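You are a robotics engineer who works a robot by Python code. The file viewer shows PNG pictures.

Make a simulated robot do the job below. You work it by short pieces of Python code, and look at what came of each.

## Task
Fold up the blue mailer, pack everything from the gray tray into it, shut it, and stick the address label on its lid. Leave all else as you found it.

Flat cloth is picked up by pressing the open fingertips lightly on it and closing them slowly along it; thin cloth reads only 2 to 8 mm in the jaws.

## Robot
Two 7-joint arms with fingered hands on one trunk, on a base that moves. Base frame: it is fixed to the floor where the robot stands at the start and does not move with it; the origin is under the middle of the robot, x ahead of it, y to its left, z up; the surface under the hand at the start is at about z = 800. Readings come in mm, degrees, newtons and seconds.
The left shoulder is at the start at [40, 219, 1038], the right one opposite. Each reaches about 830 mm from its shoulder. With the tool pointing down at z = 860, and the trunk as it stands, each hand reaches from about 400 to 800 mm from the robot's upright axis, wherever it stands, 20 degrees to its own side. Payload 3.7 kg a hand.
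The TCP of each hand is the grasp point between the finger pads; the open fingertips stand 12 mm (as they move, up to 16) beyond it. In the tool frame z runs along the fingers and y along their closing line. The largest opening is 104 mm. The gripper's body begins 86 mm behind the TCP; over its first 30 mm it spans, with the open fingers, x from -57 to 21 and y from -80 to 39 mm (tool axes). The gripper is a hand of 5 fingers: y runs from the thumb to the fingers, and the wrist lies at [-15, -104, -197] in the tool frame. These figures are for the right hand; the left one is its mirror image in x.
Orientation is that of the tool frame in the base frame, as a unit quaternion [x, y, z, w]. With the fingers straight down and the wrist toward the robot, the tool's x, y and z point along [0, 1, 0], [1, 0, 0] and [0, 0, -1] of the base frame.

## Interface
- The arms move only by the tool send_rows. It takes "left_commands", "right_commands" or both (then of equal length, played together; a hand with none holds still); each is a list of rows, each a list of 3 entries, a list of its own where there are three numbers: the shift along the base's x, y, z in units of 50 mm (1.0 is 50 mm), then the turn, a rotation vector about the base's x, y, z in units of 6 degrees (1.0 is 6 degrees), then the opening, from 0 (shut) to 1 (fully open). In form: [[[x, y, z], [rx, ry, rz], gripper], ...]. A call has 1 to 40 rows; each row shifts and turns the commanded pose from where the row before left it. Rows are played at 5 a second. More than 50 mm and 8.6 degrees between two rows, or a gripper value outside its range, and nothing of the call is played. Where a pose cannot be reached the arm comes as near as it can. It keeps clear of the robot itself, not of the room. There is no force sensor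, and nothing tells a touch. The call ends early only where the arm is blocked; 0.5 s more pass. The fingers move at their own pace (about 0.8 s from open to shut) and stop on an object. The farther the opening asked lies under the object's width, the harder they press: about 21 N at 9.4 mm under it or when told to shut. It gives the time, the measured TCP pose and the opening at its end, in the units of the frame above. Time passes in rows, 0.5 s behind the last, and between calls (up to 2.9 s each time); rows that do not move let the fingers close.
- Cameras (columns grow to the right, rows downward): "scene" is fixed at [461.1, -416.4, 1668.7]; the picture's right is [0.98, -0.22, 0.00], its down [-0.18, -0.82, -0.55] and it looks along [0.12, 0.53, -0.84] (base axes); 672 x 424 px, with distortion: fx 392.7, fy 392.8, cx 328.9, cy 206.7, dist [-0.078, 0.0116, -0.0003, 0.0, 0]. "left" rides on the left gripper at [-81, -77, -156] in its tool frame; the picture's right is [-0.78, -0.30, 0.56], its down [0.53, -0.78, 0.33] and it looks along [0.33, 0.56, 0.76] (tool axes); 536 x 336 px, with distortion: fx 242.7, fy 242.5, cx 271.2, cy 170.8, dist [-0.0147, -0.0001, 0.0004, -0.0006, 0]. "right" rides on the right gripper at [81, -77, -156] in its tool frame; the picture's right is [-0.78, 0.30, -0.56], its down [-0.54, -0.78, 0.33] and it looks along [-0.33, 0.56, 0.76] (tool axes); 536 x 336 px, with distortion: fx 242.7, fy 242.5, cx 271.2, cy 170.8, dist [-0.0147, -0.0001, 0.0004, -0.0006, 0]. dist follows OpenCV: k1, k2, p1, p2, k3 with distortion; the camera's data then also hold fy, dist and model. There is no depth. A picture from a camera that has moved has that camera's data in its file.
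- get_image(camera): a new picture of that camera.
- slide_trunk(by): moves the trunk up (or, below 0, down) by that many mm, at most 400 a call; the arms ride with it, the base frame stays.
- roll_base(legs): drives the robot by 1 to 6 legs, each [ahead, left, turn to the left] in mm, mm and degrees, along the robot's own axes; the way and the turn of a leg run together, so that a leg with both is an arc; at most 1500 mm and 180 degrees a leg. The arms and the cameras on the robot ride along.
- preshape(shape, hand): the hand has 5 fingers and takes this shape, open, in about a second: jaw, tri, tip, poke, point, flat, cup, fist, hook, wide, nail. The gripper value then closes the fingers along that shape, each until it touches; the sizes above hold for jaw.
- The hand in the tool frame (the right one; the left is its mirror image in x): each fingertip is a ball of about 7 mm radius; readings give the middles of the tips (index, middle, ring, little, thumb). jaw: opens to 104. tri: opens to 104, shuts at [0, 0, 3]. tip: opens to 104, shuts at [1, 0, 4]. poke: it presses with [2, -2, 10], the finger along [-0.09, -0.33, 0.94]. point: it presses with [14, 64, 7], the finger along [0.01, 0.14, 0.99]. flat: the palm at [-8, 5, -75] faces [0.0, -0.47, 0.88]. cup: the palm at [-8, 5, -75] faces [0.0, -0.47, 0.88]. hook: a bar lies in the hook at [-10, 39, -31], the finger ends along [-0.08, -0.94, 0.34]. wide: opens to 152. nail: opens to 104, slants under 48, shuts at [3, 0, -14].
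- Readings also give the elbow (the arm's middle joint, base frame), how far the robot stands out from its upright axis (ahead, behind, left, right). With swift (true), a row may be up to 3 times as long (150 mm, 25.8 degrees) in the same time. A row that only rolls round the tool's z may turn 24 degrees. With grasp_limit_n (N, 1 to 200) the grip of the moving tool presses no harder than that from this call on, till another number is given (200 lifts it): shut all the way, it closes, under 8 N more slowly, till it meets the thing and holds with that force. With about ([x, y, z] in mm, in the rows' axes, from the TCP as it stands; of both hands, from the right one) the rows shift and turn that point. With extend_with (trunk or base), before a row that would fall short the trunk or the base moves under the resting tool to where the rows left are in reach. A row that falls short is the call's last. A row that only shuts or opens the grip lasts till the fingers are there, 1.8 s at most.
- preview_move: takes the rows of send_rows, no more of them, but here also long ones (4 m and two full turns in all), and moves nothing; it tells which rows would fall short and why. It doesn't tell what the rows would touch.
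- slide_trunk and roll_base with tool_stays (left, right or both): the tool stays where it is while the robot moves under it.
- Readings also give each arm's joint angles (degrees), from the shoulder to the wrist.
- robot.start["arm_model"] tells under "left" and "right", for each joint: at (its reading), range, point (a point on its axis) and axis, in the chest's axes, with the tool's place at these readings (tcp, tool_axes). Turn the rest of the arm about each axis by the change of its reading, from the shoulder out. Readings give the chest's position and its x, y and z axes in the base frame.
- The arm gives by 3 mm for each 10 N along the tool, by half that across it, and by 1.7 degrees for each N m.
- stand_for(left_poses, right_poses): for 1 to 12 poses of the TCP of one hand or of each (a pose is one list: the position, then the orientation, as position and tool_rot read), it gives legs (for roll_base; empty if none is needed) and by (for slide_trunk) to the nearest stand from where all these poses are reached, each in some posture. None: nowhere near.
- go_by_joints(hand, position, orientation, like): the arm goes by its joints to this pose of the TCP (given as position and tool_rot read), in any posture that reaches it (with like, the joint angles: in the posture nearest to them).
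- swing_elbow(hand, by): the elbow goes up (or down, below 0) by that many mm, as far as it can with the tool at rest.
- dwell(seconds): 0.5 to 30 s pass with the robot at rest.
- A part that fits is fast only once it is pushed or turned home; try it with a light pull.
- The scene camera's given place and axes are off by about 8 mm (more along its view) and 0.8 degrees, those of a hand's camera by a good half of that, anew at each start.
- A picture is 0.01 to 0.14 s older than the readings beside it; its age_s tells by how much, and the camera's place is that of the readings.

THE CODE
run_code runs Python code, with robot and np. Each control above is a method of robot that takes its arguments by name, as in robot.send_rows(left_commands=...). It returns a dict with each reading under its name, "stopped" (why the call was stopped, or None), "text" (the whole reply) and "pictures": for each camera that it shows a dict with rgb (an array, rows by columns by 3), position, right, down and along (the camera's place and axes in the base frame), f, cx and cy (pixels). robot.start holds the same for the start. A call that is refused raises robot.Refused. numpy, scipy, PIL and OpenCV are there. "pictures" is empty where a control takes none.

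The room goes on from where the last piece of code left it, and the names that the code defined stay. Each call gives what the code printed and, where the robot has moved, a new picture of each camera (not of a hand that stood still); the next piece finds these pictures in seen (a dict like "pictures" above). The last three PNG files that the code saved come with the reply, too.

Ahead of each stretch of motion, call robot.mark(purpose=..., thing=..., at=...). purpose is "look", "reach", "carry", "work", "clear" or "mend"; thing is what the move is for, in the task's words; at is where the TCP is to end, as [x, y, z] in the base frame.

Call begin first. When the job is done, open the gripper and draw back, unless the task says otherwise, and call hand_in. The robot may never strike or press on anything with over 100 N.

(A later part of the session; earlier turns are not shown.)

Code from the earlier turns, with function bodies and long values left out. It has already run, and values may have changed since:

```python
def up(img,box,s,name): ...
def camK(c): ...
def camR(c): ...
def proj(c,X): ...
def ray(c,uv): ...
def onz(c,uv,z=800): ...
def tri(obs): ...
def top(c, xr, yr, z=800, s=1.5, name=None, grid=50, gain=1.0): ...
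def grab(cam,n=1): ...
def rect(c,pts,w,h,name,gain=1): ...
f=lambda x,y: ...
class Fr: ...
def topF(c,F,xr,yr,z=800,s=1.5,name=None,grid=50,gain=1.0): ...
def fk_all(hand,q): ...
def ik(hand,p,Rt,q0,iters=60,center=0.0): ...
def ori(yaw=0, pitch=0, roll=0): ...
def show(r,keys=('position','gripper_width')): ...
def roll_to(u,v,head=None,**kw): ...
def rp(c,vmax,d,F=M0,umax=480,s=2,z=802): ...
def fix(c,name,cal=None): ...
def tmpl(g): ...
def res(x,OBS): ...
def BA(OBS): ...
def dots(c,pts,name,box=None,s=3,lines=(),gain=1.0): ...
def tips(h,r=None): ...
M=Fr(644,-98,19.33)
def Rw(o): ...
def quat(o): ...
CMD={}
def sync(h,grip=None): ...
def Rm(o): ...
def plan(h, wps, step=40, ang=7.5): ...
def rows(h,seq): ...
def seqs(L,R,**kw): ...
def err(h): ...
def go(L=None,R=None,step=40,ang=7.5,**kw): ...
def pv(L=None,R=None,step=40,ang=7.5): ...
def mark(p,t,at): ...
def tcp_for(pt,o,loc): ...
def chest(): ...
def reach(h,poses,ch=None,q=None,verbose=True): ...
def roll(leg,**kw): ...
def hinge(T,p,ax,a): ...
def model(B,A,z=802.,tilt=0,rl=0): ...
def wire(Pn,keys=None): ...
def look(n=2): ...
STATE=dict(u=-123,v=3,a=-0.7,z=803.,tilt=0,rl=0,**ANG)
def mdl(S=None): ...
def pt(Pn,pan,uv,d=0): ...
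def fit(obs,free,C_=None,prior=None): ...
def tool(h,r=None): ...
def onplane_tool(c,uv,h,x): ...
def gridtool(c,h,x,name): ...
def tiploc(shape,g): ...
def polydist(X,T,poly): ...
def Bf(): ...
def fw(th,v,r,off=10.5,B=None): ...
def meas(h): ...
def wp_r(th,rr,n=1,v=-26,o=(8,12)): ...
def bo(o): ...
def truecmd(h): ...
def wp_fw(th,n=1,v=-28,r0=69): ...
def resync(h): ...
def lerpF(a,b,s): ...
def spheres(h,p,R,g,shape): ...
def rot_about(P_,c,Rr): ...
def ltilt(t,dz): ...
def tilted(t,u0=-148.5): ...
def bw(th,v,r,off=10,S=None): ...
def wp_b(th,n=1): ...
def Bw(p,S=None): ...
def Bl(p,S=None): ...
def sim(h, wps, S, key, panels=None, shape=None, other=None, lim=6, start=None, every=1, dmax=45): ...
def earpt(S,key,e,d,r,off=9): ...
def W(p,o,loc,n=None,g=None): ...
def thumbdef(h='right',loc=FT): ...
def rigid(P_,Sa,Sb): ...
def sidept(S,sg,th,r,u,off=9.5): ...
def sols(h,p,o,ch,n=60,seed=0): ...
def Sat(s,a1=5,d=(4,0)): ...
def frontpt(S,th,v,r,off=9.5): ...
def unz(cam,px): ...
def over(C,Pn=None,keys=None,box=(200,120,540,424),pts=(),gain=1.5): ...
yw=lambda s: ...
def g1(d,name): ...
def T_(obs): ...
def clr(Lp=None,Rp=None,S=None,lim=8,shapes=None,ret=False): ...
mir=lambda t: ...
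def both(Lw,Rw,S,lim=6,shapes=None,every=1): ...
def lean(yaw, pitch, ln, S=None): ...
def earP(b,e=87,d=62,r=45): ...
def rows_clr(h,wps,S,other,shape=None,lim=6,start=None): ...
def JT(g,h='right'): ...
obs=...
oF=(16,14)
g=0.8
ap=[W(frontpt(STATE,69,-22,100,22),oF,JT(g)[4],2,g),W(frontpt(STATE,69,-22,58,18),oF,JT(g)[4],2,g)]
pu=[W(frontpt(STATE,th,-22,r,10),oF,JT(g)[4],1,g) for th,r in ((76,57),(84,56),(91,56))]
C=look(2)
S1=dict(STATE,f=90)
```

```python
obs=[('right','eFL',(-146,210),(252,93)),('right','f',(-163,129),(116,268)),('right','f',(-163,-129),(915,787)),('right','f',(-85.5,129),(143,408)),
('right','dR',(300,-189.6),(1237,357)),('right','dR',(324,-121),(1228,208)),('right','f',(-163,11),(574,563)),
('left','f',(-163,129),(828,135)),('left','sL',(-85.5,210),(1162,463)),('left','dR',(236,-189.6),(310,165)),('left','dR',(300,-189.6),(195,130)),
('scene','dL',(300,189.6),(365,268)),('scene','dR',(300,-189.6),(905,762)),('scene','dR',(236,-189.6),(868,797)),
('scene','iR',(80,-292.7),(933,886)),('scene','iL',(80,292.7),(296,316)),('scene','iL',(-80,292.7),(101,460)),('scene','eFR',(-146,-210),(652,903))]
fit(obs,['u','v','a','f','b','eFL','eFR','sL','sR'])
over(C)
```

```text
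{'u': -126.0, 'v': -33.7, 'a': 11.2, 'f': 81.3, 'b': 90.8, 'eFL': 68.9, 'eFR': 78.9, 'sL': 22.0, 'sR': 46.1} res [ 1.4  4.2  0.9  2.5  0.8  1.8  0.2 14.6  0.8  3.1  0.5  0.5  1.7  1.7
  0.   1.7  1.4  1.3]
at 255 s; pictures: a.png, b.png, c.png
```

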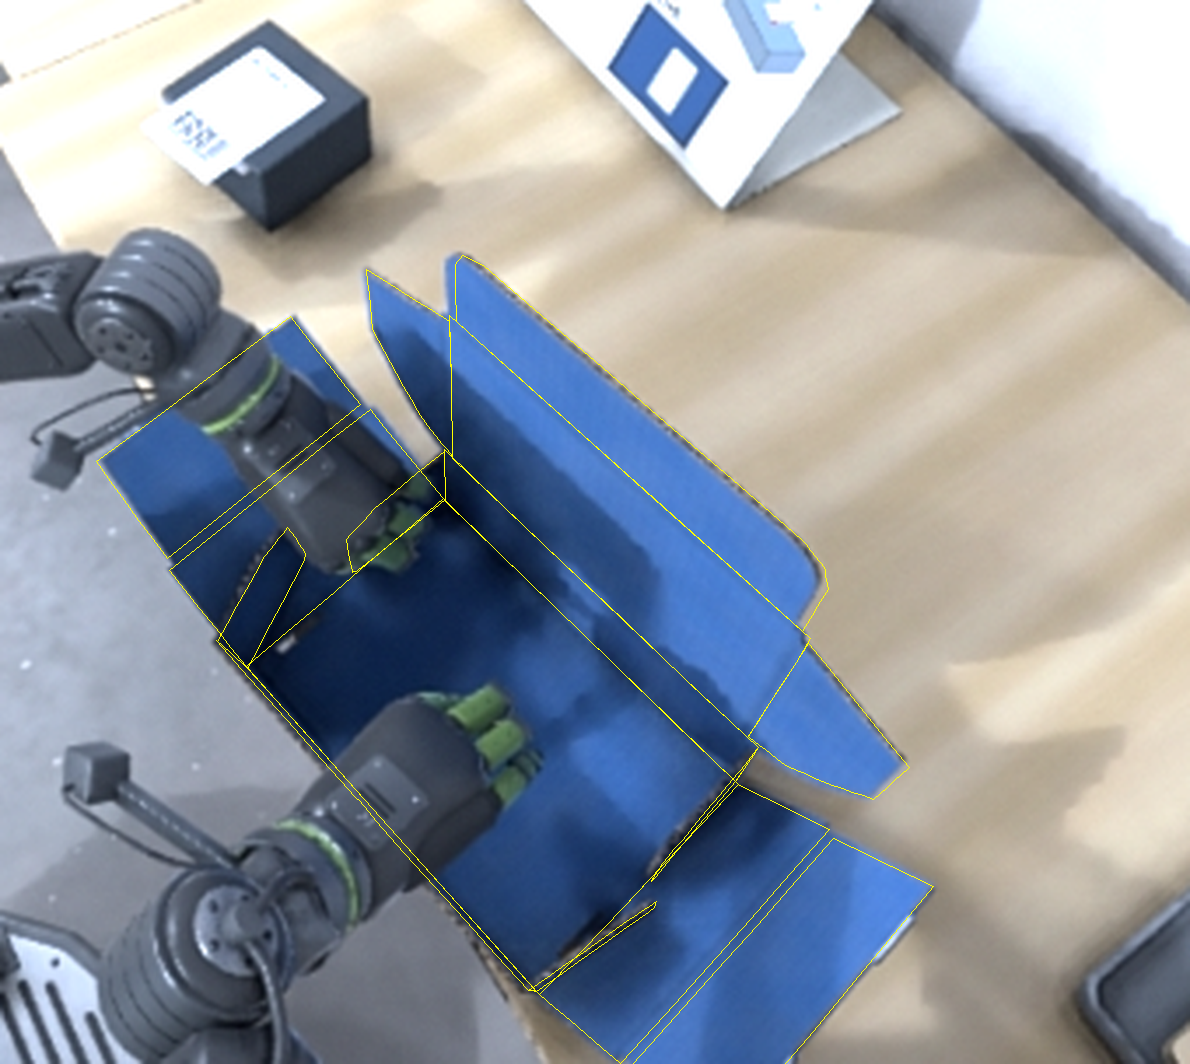

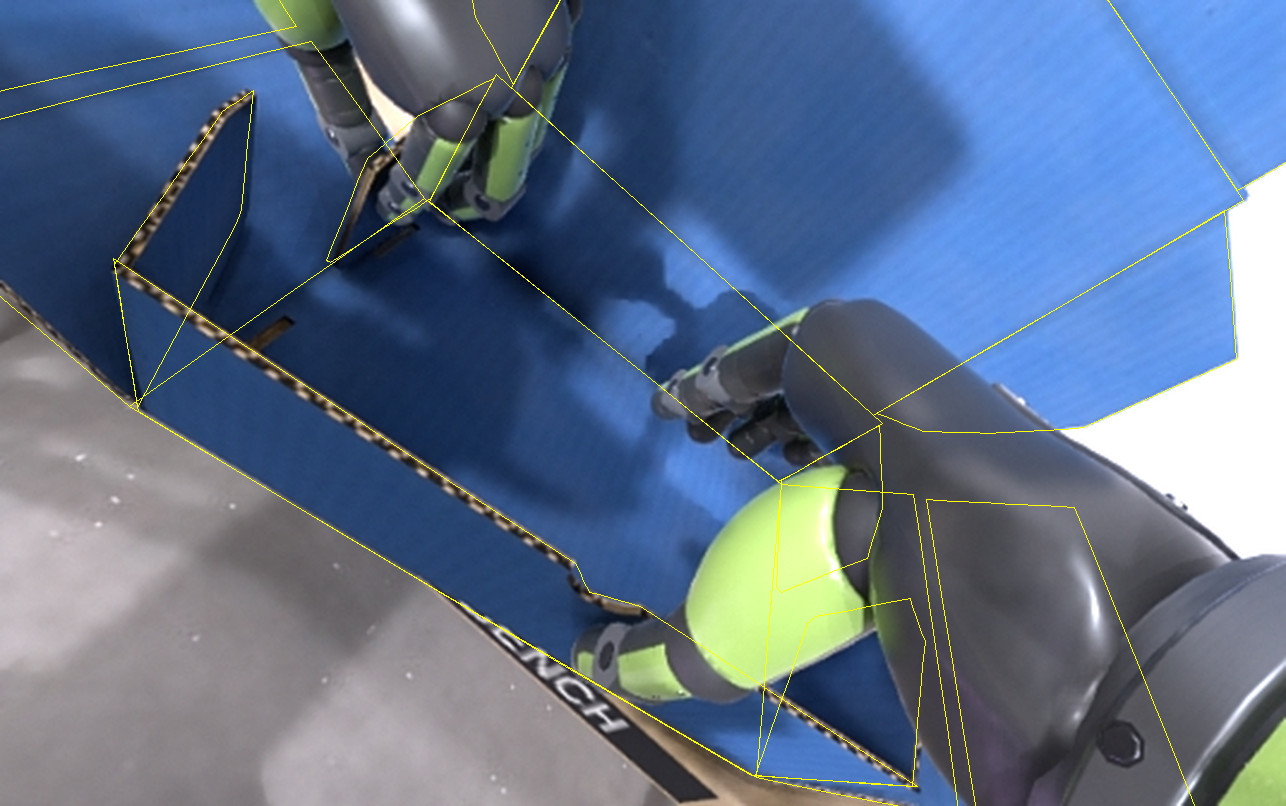

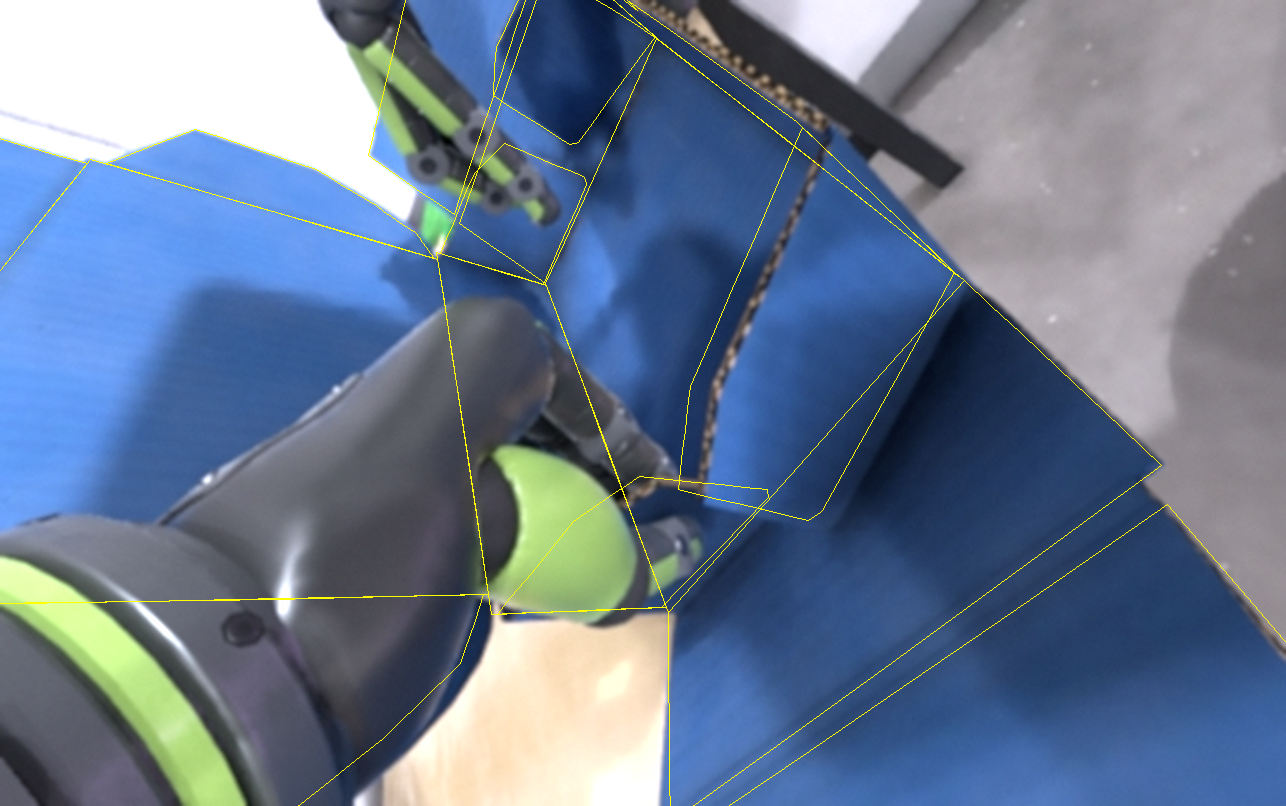

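```python
STATE.update(sL=27,iL=0,sR=46,iR=4,eBL=84)
def flappt(S,sg,s,phi,r,u,off=9.5,p=None):
    n='L' if sg>0 else 'R'; S2=dict(S,**{'s'+n:s,'i'+n:phi})
    if p is not None: S2['p'+n]=p
    return pt(mdl(S2),'i'+n,(u,sg*(216.5+r)),-off)
a=STATE['a']; S=dict(STATE,f=78)
g=0.7; T=JT(g)[4]; print(JT(g))
p0=CMD['right'][0]
oT=lambda p,y=86:(a+y,p)
tr=[(p0+[-14,-2,12],None,g,1),(Bw([-75,-45,118]),(26,14),g,2),
    W(Bw([-15,-262,165]),oT(14,76),T,8,g),
    W(flappt(S,-1,46,4,62,8,22),oT(26,80),T,2,g)]
pu=[W(flappt(S,-1,s,ph,r,12),oT(p),T,1,g) for s,ph,r,p in ((52,4,56,24),(62,5,54,18),(72,7,52,12),(82,10,52,6),(89,16,52,2),(90,30,52,0),(90,45,52,0),(90,60,52,0),(90,75,52,0))]
rows_clr('right',tr,S,meas('left'),lim=10)
sim('right',pu[:4],S,'sR',['sR','iR'],other=meas('left'),start=tr[-1],lim=10)
sim('right',pu[4:],dict(S,sR=90,eFR=90,eBR=90),'iR',other=meas('left'),start=pu[3],lim=10)
pv(None,tr+pu)
_=reach('right',[(w[0],w[1] or (16,14)) for w in tr+pu])
```

```text
[[  6.   43.4   3.3]
 [-11.   43.4   4. ]
 [-27.7  44.4   0. ]
 [-42.7  42.9 -16.9]
 [  0.  -44.4   2.3]]
0 r:f thumb8
1 r:f thumb10
2 
3 
4 
5 
6 
7 
8 
9 
10 
11 
12 r:iR thumbP10,thumb9
0 sR 54 iR thumbP d2 [11, -301, -11] | 
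1 sR 64 iR thumbP d2 [11, -299, -12] | 
2 sR 74 iR thumb d1 [12, -268, -11] | 
3 sR 85 iR thumb d0 [12, -269, -11] | 
0 iR 15 iR thumb d0 [12, -268, -11] | 
1 iR 32 iR thumb d1 [12, -268, -11] | 
2 iR 47 iR thumb d1 [12, -268, -11] | 
3 iR 62 iR thumb d1 [12, -268, -11] | 
4 iR 77 iR thumb d1 [12, -268, -11] | 
22 right hand would fall short: row 12, 13, 14 (row 12: the arm is stretched; short by 7.0 mm and 1.0 degrees; another posture of the arm reaches the last pose; with extend_with the robot looks for a place from which the rows are in reach)
right fingertips at the last pose, as now bent (base frame): [[541.0, -155.0, 905.0], [556.0, -148.0, 907.0], [570.0, -139.0, 911.0], [583.0, -133.0, 926.0], [586.0, -231.0, 907.0]]
right [-200, -57, 883] (16, 14) [89, 37, -87, 122, 42, -76, 74] ok 0 0 elb [-384, -402, 1035] wr [-339, -113, 1049]
right [-191, -92, 920] (26, 14) [88, 46, -78, 120, 55, -66, 53] ok 0 0 elb [-416, -443, 1036] wr [-318, -171, 1087]
right [-88, -251, 980] (87.21371479861249, 14) [95, 27, -60, 25, 115, -102, -79] ok 0 0 elb [-360, -356, 1072] wr [-80, -401, 1147]
right [-71, -236, 919] (91.21371479861249, 26) [84, 23, -40, 19, 106, -104, -88] ERR 15 1 elb [-353, -343, 1024] wr [-70, -412, 1053]
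right [-76, -211, 931] (97.21371479861249, 24) [92, 15, -34, 4, 94, -110, -96] ERR 17 1 elb [-341, -302, 1064] wr [-59, -382, 1072]
right [-80, -187, 940] (97.21371479861249, 18) [89, 14, -29, 15, 87, -108, -88] ERR 6 1 elb [-339, -299, 1050] wr [-53, -345, 1096]
right [-85, -162, 944] (97.21371479861249, 12) [88, 13, -33, 23, 86, -107, -82] ok 0 0 elb [-337, -289, 1045] wr [-52, -302, 1115]
right [-91, -135, 946] (97.21371479861249, 6) [87, 13, -39, 32, 88, -105, -74] ok 0 0 elb [-337, -286, 1037] wr [-60, -257, 1131]
right [-95, -113, 944] (97.21371479861249, 2) [87, 12, -45, 37, 90, -102, -69] ok 0 0 elb [-336, -281, 1038] wr [-66, -221, 1137]
right [-98, -97, 939] (97.21371479861249, 0) [88, 12, -50, 39, 93, -100, -67] ok 0 0 elb [-335, -278, 1038] wr [-70, -199, 1137]
right [-101, -84, 933] (97.21371479861249, 0) [87, 12, -53, 41, 95, -98, -65] ok 0 0 elb [-335, -277, 1035] wr [-73, -186, 1130]
right [-103, -74, 923] (97.21371479861249, 0) [86, 11, -54, 43, 96, -96, -64] ok 0 0 elb [-335, -276, 1030] wr [-75, -175, 1120]
right [-104, -66, 911] (97.21371479861249, 0) [85, 11, -56, 44, 96, -94, -64] ok 0 0 elb [-335, -276, 1023] wr [-76, -167, 1108]
at 255 s; pictures: scene
```

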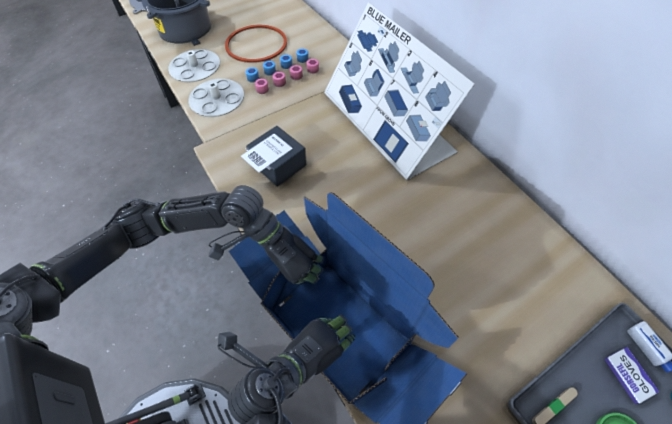

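```python
tr=[(p0+[-16,-2,12],None,g,1),(Bw([-75,-50,122]),(26,14),g,2),
    W(Bw([-12,-260,165]),oT(14,58),T,6,g),
    W(flappt(S,-1,46,4,62,6,22),oT(24,60),T,2,g)]
pu=[W(flappt(S,-1,s,ph,r,10),oT(p,y),T,1,g) for s,ph,r,p,y in ((52,4,56,22,64),(62,5,54,17,68),(72,7,52,12,73),(82,10,52,6,78),(89,16,52,2,80),(90,30,52,0,80),(90,45,52,0,80),(90,60,52,0,80),(90,75,52,0,80))]
rows_clr('right',tr,S,meas('left'),lim=12)
sim('right',pu[:4],S,'sR',['sR','iR'],other=meas('left'),start=tr[-1],lim=12)
sim('right',pu[4:],dict(S,sR=90,eFR=90,eBR=90),'iR',other=meas('left'),start=pu[3],lim=12)
pv(None,tr+pu)
_=reach('right',[(w[0],w[1] or (16,14)) for w in tr+pu])
for y in (75,88):
    g2=1.0; Fm=JT(g2)[1]
    st2=[W(flappt(S,-1,s,ph,r,8),oT(p,y),Fm,1,g2) for s,ph,r,p in ((66,45,55,45),(90,50,55,40),(90,90,55,24),(90,120,55,5),(90,160,50,0))]
    _=reach('right',[(w[0],w[1]) for w in st2],q=_[-1][0])
```

```text
0 r:f thumb10
1 r:f thumb12
2 
3 
4 
5 
6 
7 
8 
9 r:dR ringP9,ring9 | r:iR thumb10
10 r:dR ringP5,ring4,little9 | r:iR thumbP7,thumb7
0 sR 54 iR thumbP d0 [5, -300, -9] | r:dR ringP2,ring2,littleP-7,little-7
1 sR 64 iR thumbP d1 [6, -299, -11] | r:lid ringP10,ring10 | r:dR ringP5,ring5,littleP-6,little-6,palm4
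2 sR 74 iR thumbP d1 [8, -297, -12] | r:lid ringP10,ring10,littleP-2,little-2 | r:dR littleP-0,little2,palm5
3 sR 85 iR thumb d0 [10, -269, -11] | r:lid littleP2,little2,palm7 | r:dR palm12
0 iR 15 iR thumb d0 [10, -268, -11] | r:lid littleP4,little4,palm8
1 iR 32 iR thumb d1 [10, -268, -11] | r:lid littleP4,little4,palm7
2 iR 47 iR thumb d1 [10, -268, -11] | r:lid littleP4,little4,palm7
3 iR 62 iR thumb d1 [10, -268, -11] | r:lid littleP4,little4,palm7
4 iR 77 iR thumb d1 [10, -268, -11] | r:lid littleP4,little4,palm8
20 every row is in reach
right fingertips at the last pose, as now bent (base frame): [[548.0, -151.0, 905.0], [564.0, -146.0, 907.0], [579.0, -138.0, 911.0], [592.0, -133.0, 926.0], [585.0, -231.0, 907.0]]
right [-202, -57, 883] (16, 14) [89, 37, -87, 123, 42, -76, 75] ok 0 0 elb [-384, -403, 1035] wr [-341, -113, 1049]
right [-190, -97, 924] (26, 14) [89, 47, -78, 120, 56, -66, 53] ok 0 0 elb [-419, -447, 1038] wr [-317, -176, 1091]
right [-72, -251, 980] (69.21371479861249, 14) [89, 37, -60, 48, 113, -84, -57] ok 0 0 elb [-387, -407, 1046] wr [-111, -396, 1147]
right [-59, -237, 917] (71.21371479861249, 24) [75, 35, -45, 46, 111, -81, -66] ok 0 0 elb [-386, -398, 985] wr [-102, -409, 1055]
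right [-63, -211, 929] (75.21371479861249, 22) [77, 30, -41, 45, 105, -86, -65] ok 0 0 elb [-373, -377, 989] wr [-92, -380, 1073]
right [-69, -188, 939] (79.21371479861249, 17) [80, 26, -41, 44, 100, -90, -63] ok 0 0 elb [-361, -357, 1002] wr [-84, -345, 1097]
right [-78, -162, 944] (84.21371479861249, 12) [83, 22, -44, 43, 98, -94, -63] ok 0 0 elb [-351, -337, 1016] wr [-77, -306, 1115]
right [-86, -135, 946] (89.21371479861249, 6) [86, 18, -48, 42, 96, -96, -64] ok 0 0 elb [-343, -314, 1030] wr [-73, -260, 1131]
right [-92, -113, 944] (91.21371479861249, 2) [87, 16, -52, 43, 96, -96, -62] ok 0 0 elb [-340, -300, 1036] wr [-75, -224, 1137]
right [-95, -97, 939] (91.21371479861249, 0) [87, 15, -54, 45, 96, -95, -60] ok 0 0 elb [-338, -293, 1036] wr [-78, -201, 1137]
right [-98, -84, 933] (91.21371479861249, 0) [87, 14, -55, 46, 96, -93, -58] ok 0 0 elb [-338, -291, 1032] wr [-81, -189, 1130]
right [-100, -74, 923] (91.21371479861249, 0) [86, 14, -56, 48, 96, -92, -57] ok 0 0 elb [-338, -289, 1026] wr [-83, -178, 1120]
right [-102, -66, 911] (91.21371479861249, 0) [84, 14, -57, 49, 96, -90, -57] ok 0 0 elb [-338, -288, 1019] wr [-84, -170, 1108]
right [-102, -226, 897] (86.21371479861249, 45) [65, 30, -27, 36, 120, -97, -83] ok 0 0 elb [-387, -377, 939] wr [-102, -440, 962]
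right [-114, -170, 895] (86.21371479861249, 40) [59, 28, -23, 55, 112, -90, -72] ok 0 0 elb [-397, -370, 907] wr [-113, -377, 979]
right [-119, -157, 875] (86.21371479861249, 24) [62, 29, -32, 62, 103, -88, -65] ok 0 0 elb [-392, -372, 921] wr [-115, -334, 1012]
right [-119, -162, 864] (86.21371479861249, 5) [70, 29, -45, 63, 94, -90, -58] ok 0 0 elb [-377, -369, 957] wr [-112, -285, 1051]
right [-114, -187, 842] (86.21371479861249, 0) [72, 30, -51, 61, 94, -90, -61] ok 0 0 elb [-377, -375, 965] wr [-106, -293, 1040]
right [-92, -228, 897] (99.21371479861249, 45) [82, 20, -29, 4, 110, -113, -99] ERR 22 4 elb [-349, -329, 1013] wr [-77, -432, 973]
right [-103, -172, 895] (99.21371479861249, 40) [80, 15, -20, 9, 98, -110, -96] ERR 2 0 elb [-343, -305, 1003] wr [-58, -373, 979]
right [-106, -159, 875] (99.21371479861249, 24) [73, 17, -27, 34, 94, -105, -84] ok 0 0 elb [-353, -315, 965] wr [-63, -330, 1012]
right [-105, -164, 864] (99.21371479861249, 5) [75, 19, -41, 44, 90, -102, -77] ok 0 0 elb [-352, -322, 977] wr [-71, -282, 1051]
right [-100, -189, 842] (99.21371479861249, 0) [77, 21, -48, 42, 91, -100, -80] ok 0 0 elb [-354, -331, 982] wr [-69, -290, 1040]
at 255 s; pictures: scene
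```

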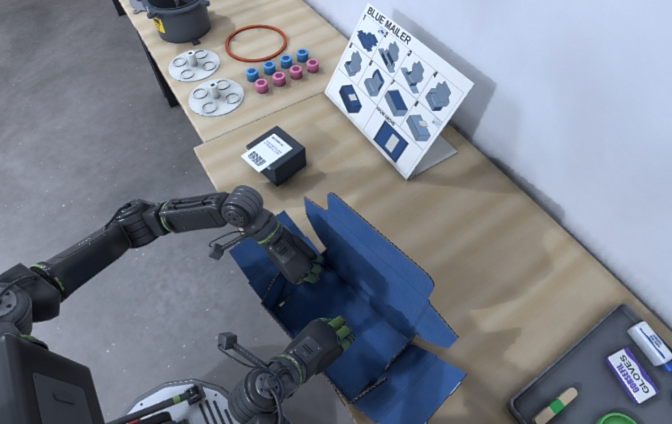

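```python
g=0.55; T=JT(g)[4]
tr=[(p0+[-16,-2,12],None,0.8,1),(Bw([-75,-50,122]),(26,14),0.75,2),
    W(Bw([-25,-260,165]),oT(14,62),T,6,g),
    W(flappt(S,-1,46,4,62,-10,24),oT(24,68),T,2,g)]
pu=[W(flappt(S,-1,s,ph,r,-8),oT(p,y),T,1,g) for s,ph,r,p,y in ((52,4,56,22,72),(62,5,54,17,76),(72,7,52,12,80),(82,10,52,6,82),(89,16,52,2,82),(90,30,52,0,82),(90,45,52,0,82),(90,60,52,0,82),(90,75,52,0,82))]
rows_clr('right',tr,S,meas('left'),lim=14)
sim('right',pu[:4],S,'sR',['sR','iR'],other=meas('left'),start=tr[-1],lim=25)
sim('right',pu[4:],dict(S,sR=90,eFR=90,eBR=90),'iR',other=meas('left'),start=pu[3],lim=25)
pv(None,tr+pu)
```

```text
0 
1 
2 
3 
4 
5 
6 
7 
8 
9 r:iR thumb10
10 r:iR thumbP12,thumb12
0 sR 53 iR thumbP d1 [-13, -301, -10] | r:dR littleP20,little20
1 sR 63 iR thumb d0 [-8, -270, -11] | r:dR littleP22,little22
2 sR 74 iR thumb d1 [-8, -268, -11] | 
3 sR 85 iR thumb d0 [-8, -269, -11] | 
0 iR 15 iR thumb d0 [-8, -268, -11] | 
1 iR 32 iR thumb d1 [-8, -268, -11] | 
2 iR 47 iR thumb d1 [-8, -268, -11] | 
3 iR 62 iR thumb d1 [-8, -268, -11] | 
4 iR 77 iR thumb d1 [-8, -268, -11] | 
20 every row is in reach
right fingertips at the last pose, as now bent (base frame): [[533.0, -169.0, 905.0], [548.0, -163.0, 907.0], [563.0, -155.0, 911.0], [576.0, -150.0, 926.0], [572.0, -248.0, 907.0]]
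at 255 s; pictures: scene
```

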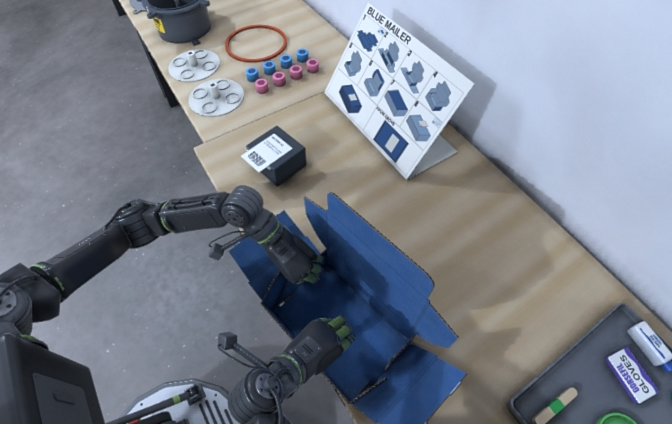

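```python
mark('reach','blue mailer (right side flap)',tr[-1][0])
r=go(None,tr)
C=look(1); over(C,mdl(S),box=(220,130,560,424))
```

```text
t 257.5 stopped None base [-3.8, -332.2, 18.8] chest [-1.5, -333.4, 1038.2]
  left M [-129.    97.8  844.4] w 0.3 jaw q [58, 33, -43, 93, 76, -73, -50]
  right M [ -80.9 -250.2  913.5] w 61.4 jaw q [84, 39, -70, 43, 134, -83, -77]
  err right [ 0.5 -2.6  0.5] [-0.4 -0.3 -0.4] tips [[-80.7, -215.8, 924.0], [-63.0, -218.2, 924.7], [-86.3, -287.5, 893.7]]
at 258 s; pictures: scene, right, a.png, b.png, c.png
```

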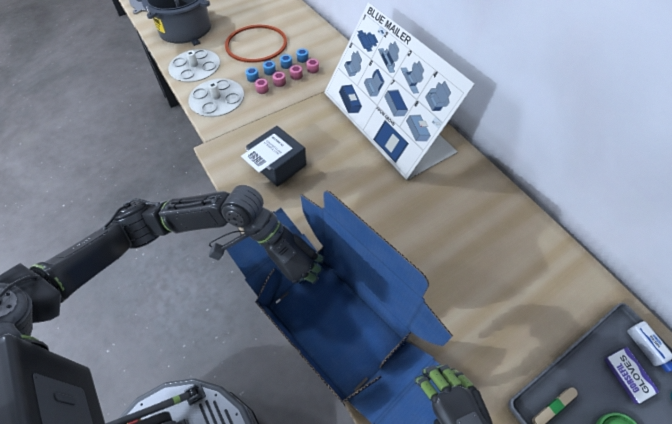

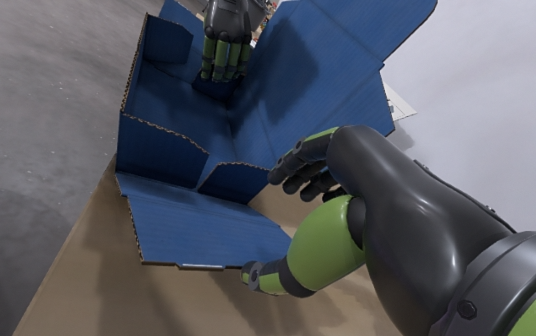

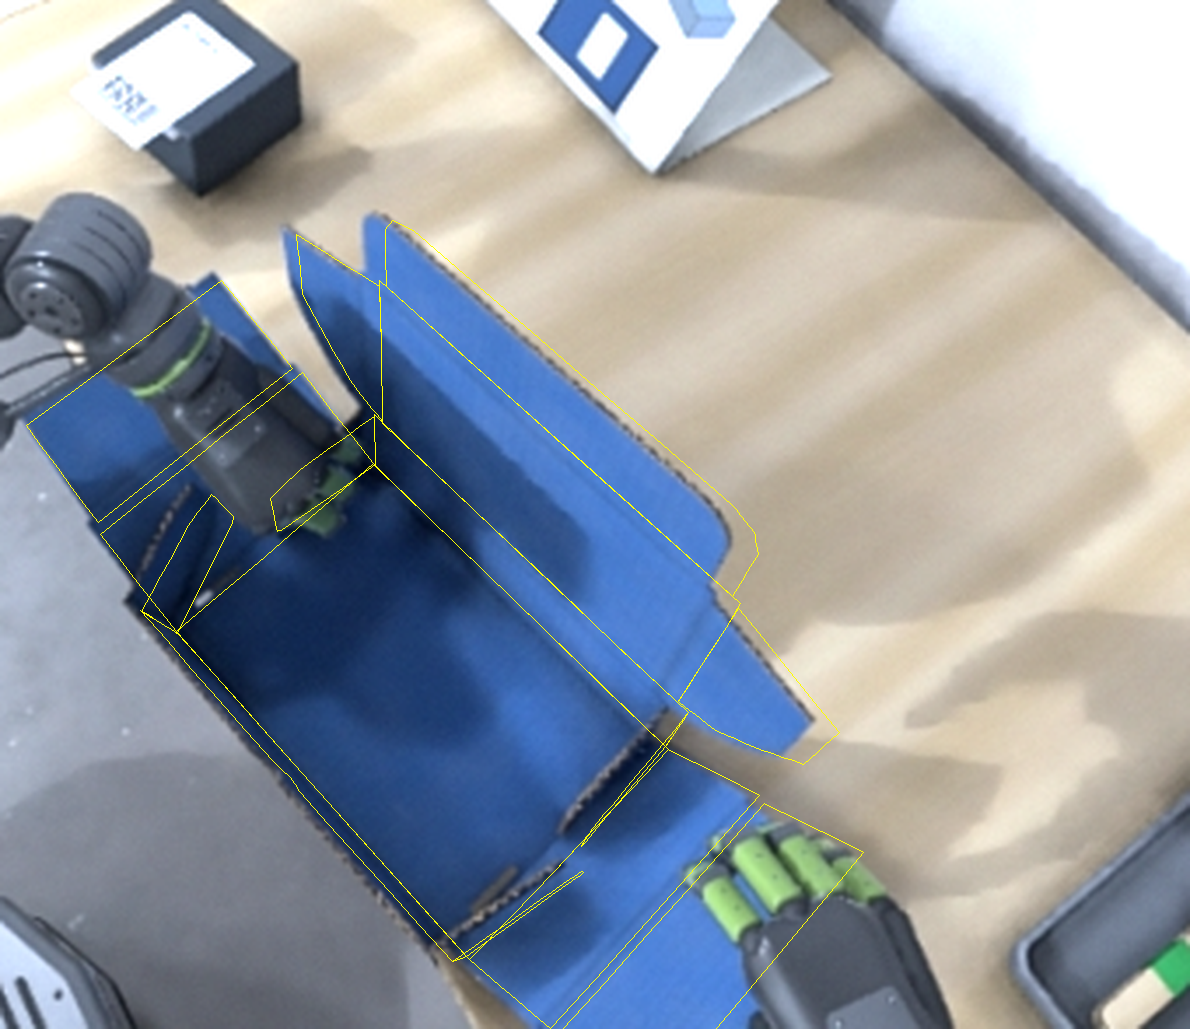

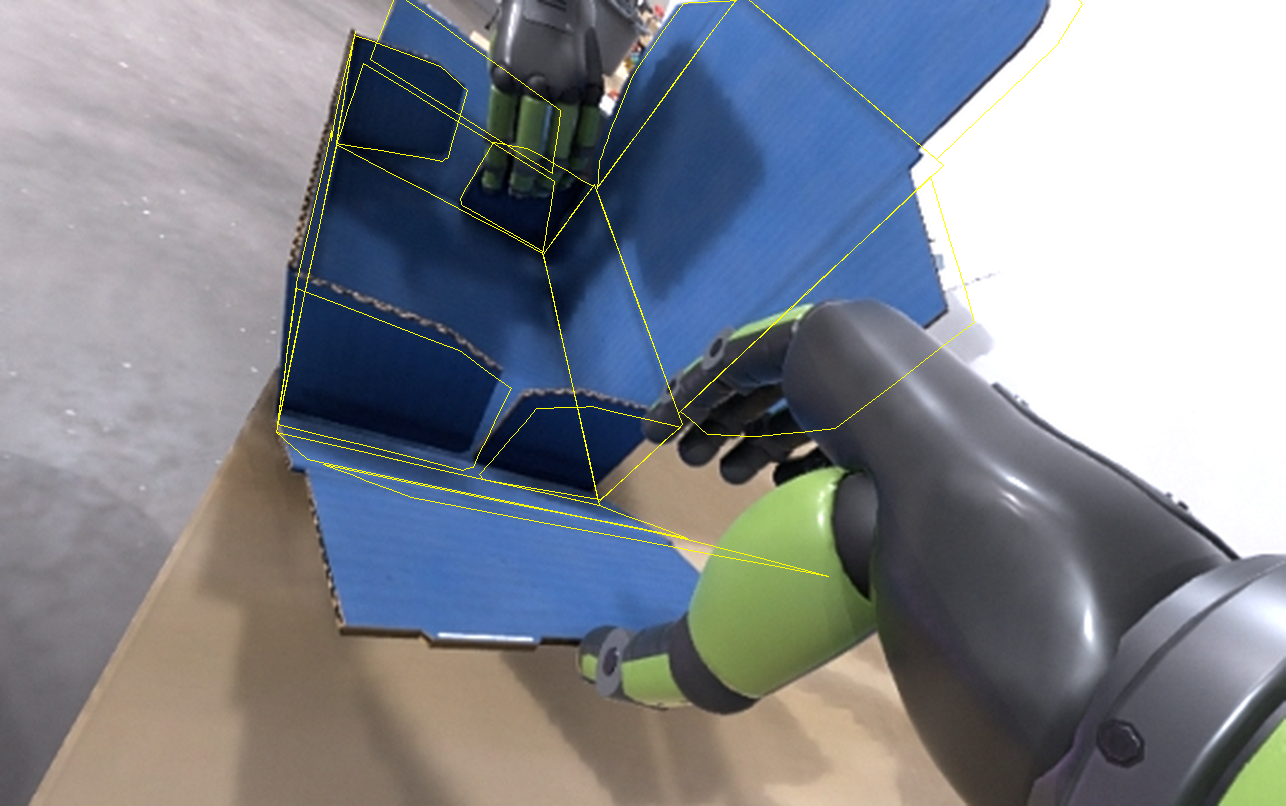

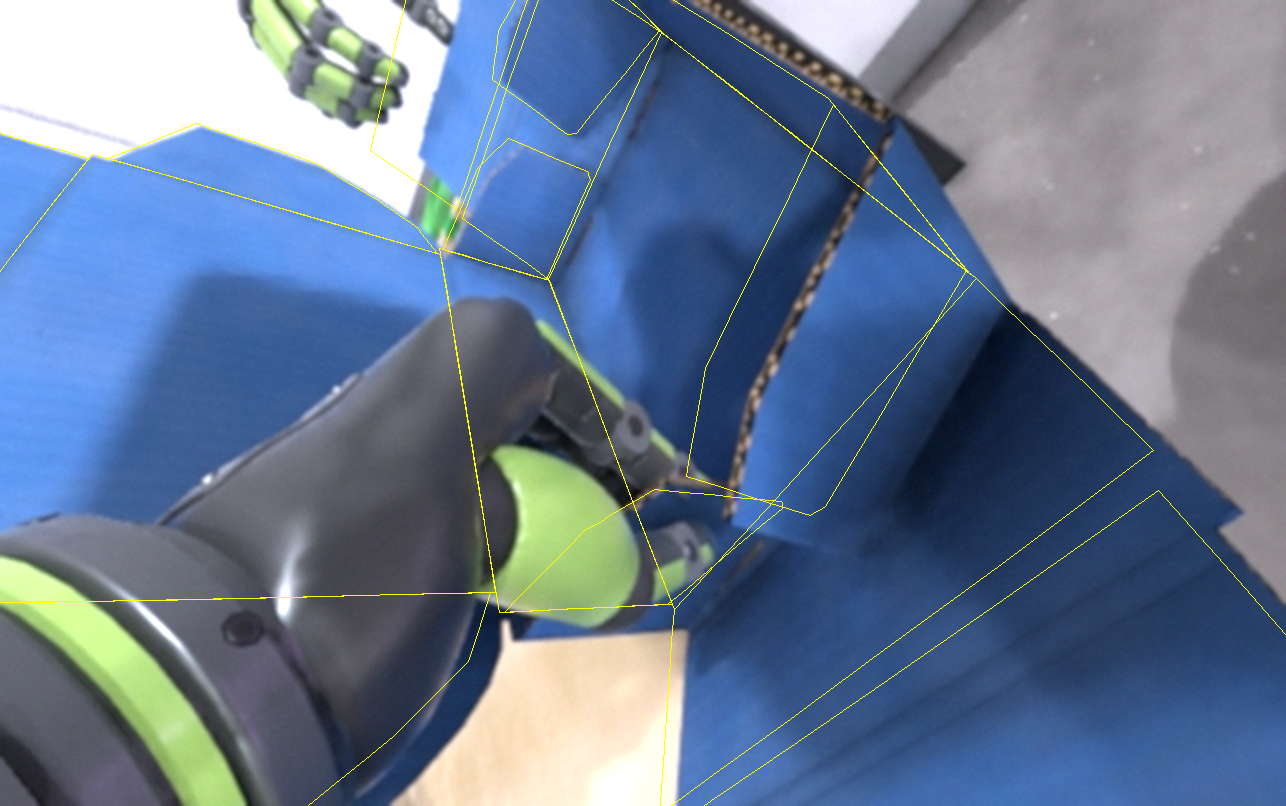

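```python
C=look(2)
obs=[('right','iR',(-80,-292.7),(341,630)),('right','iR',((-80,-292.7),(80,-292.7)),(570,640)),('right','sR',(-85.5,-210),(291,466)),('right','f',(-163,129),(352,33)),('right','f',(-163,-129),(292,272)),('right','base',(-85.5,-131.5),(279,410)),
('right','eFR',(-146,-210),(500,370)),('right','eBR',(146,-210),(522,395)),('right','dR',(300,-189.6),(946,312)),('right','dR',(324,-121),(910,168)),('right','base',(85.5,-131.5),(598,490)),
('left','sL',(-85.5,210),(1243,512)),('left','f',(-163,129),(893,118)),('left','dR',(300,-189.6),(197,125)),('left','sR',(85.5,-210),(418,158)),
('scene','dL',(300,189.6),(284,226)),('scene','dR',(300,-189.6),(815,718)),('scene','dR',(324,-121),(708,590)),('scene','f',(-163,129),(126,600)),('scene','f',(-163,-129),(437,947)),
('scene','iL',(80,292.7),(215,272)),('scene','eFR',(-146,-210),(563,862)),('scene','eBR',(146,-210),(562,830))]
obs=[o for o in obs if not(o[0]=='left' and o[1]=='sR')]
fit(obs,['u','v','a','f','b','eFR','eBR','sL','sR','iR','rl'])
over(C,box=(220,130,560,424)); print(Bl(M.l(tips('right'))).round(1), err('left'))
Pn=mdl(); print(Bl(Pn['iR']).round(1))
```

```text
{'u': -129.6, 'v': -21.5, 'a': 11.2, 'f': 77.1, 'b': 91.3, 'eFR': 77.2, 'eBR': 85.6, 'sL': 24.4, 'sR': 37.3, 'iR': -7.2, 'rl': 0.5} res [ 0.5  0.2  1.   5.   3.9  1.   0.8  2.6  4.1  2.4  2.6  0.5 11.7  0.3
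  1.5  0.8  3.   0.8  1.4  2.7  0.5  5.5]
[[  10.2 -200.2  121.5]
 [  27.  -206.   122.2]
 [  41.5 -214.2  126.1]
 [  54.7 -222.1  137.7]
 [  -9.3 -269.4   91.2]] (array([ 3.3, -0.2,  3.6]), array([ 0.2, -0.2,  0.3]))
[[ -82.  -199.9   49.2]
 [  82.  -199.9   49.2]
 [  80.  -266.2   86.8]
 [ -80.  -266.2   86.8]]
at 258 s; pictures: a.png, b.png, c.png
```

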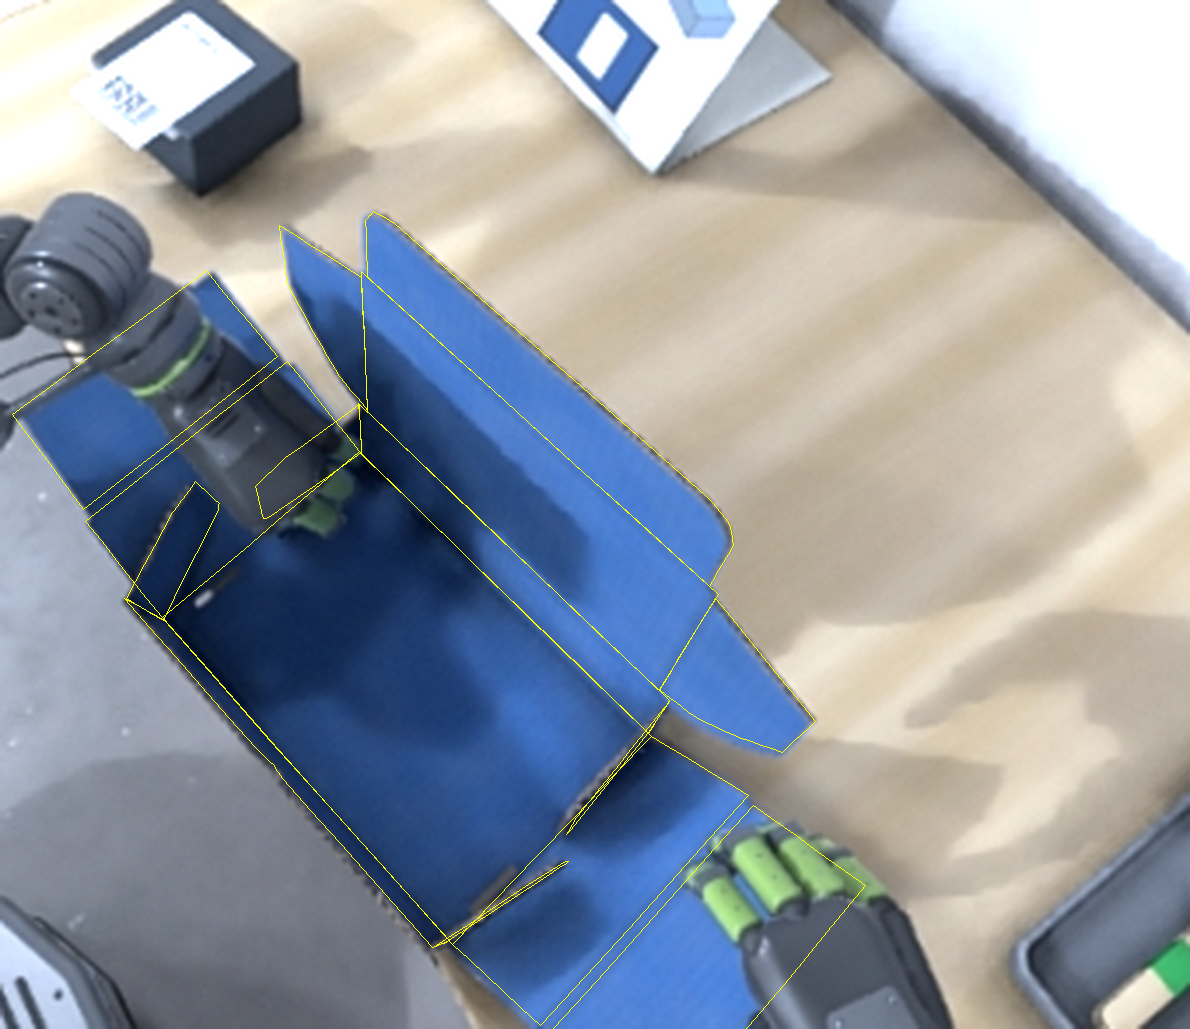

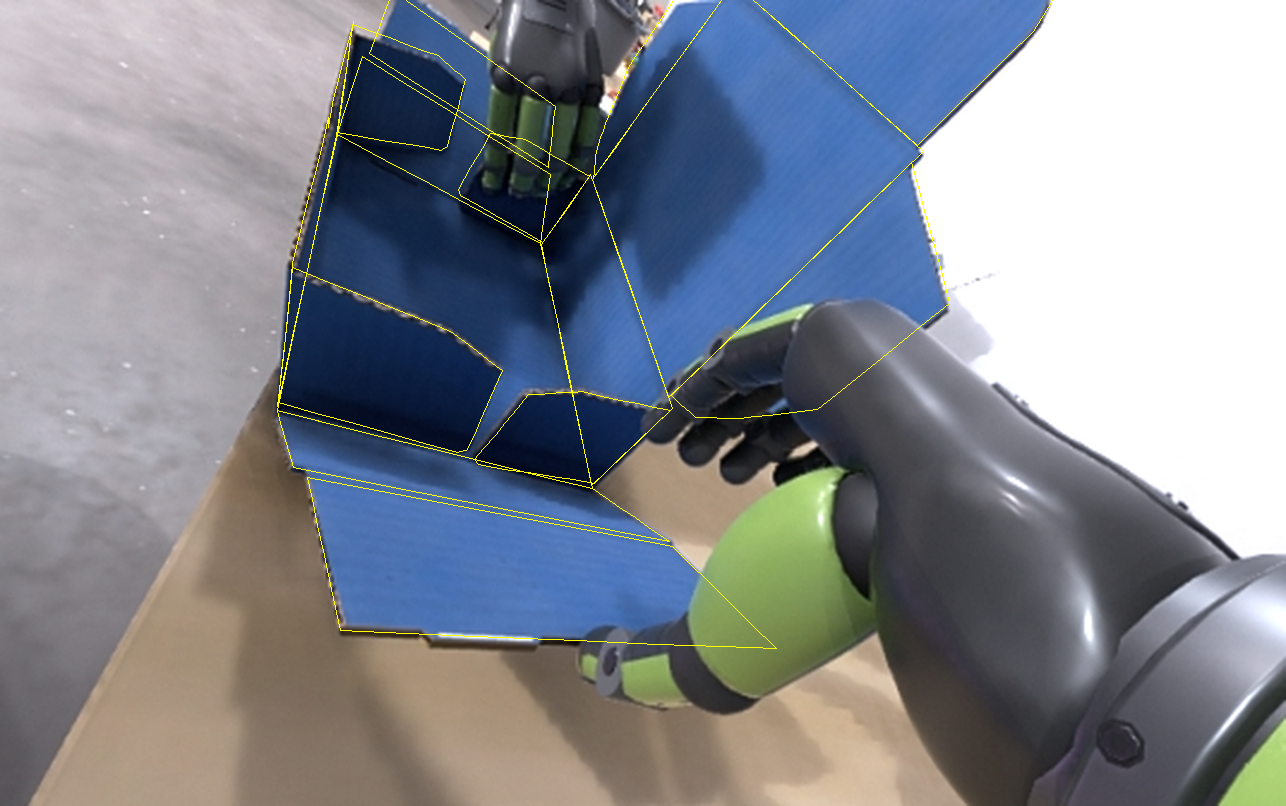

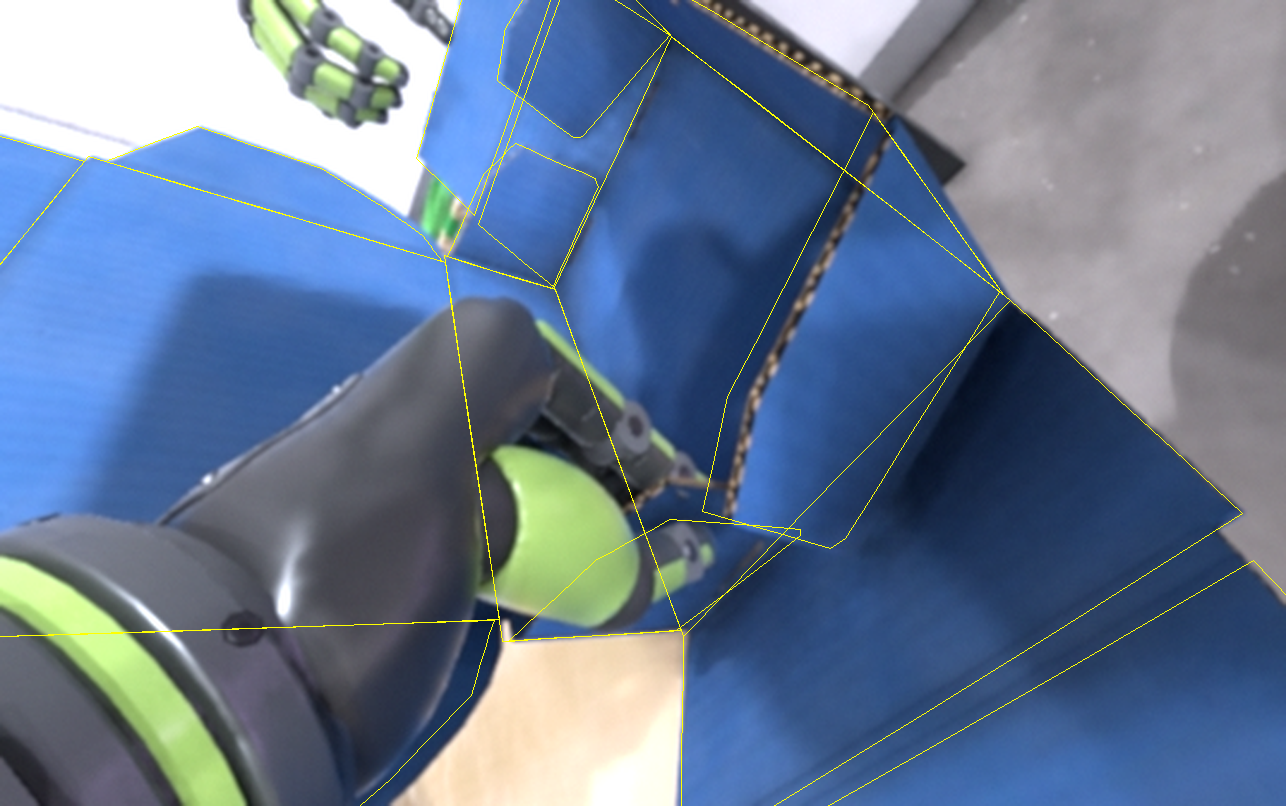

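```python
STATE['rl']=0
a=STATE['a']
w=[W(Bw([-10,-288,92]),oT(28,68),T,1,g),W(Bw([-10,-290,80]),oT(32,66),T,1,g)]
mark('mend','blue mailer (right side flap)',w[-1][0])
pv(None,w)
```

```text
2 every row is in reach
right fingertips at the last pose, as now bent (base frame): [[654.0, -355.0, 919.0], [671.0, -353.0, 919.0], [688.0, -353.0, 923.0], [704.0, -356.0, 934.0], [670.0, -422.0, 879.0]]
at 258 s; pictures: scene
```

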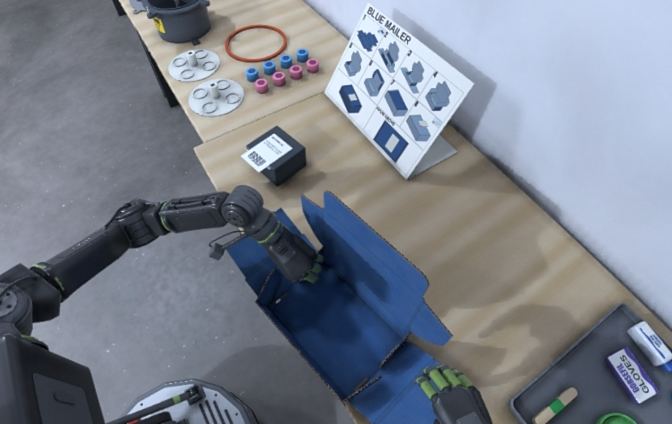

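```python
r=go(None,w)
C=look(2); over(C,box=(220,130,560,424))
```

```text
t 258.5 stopped None base [-3.9, -332.1, 18.8] chest [-1.4, -333.0, 1038.2]
  left M [-130.    96.8  844. ] w 0.3 jaw q [58, 33, -43, 93, 76, -73, -50]
  right M [ -74.  -281.4  902.9] w 56.2 jaw q [81, 38, -65, 31, 138, -88, -85]
  err right [ 2.4 -2.5 -1.1] [ 0.1  0.2 -0.2] tips [[-73.0, -248.9, 918.3], [-55.5, -251.9, 919.0], [-81.6, -308.9, 880.6]]
at 258 s; pictures: scene, right, a.png, b.png, c.png
```

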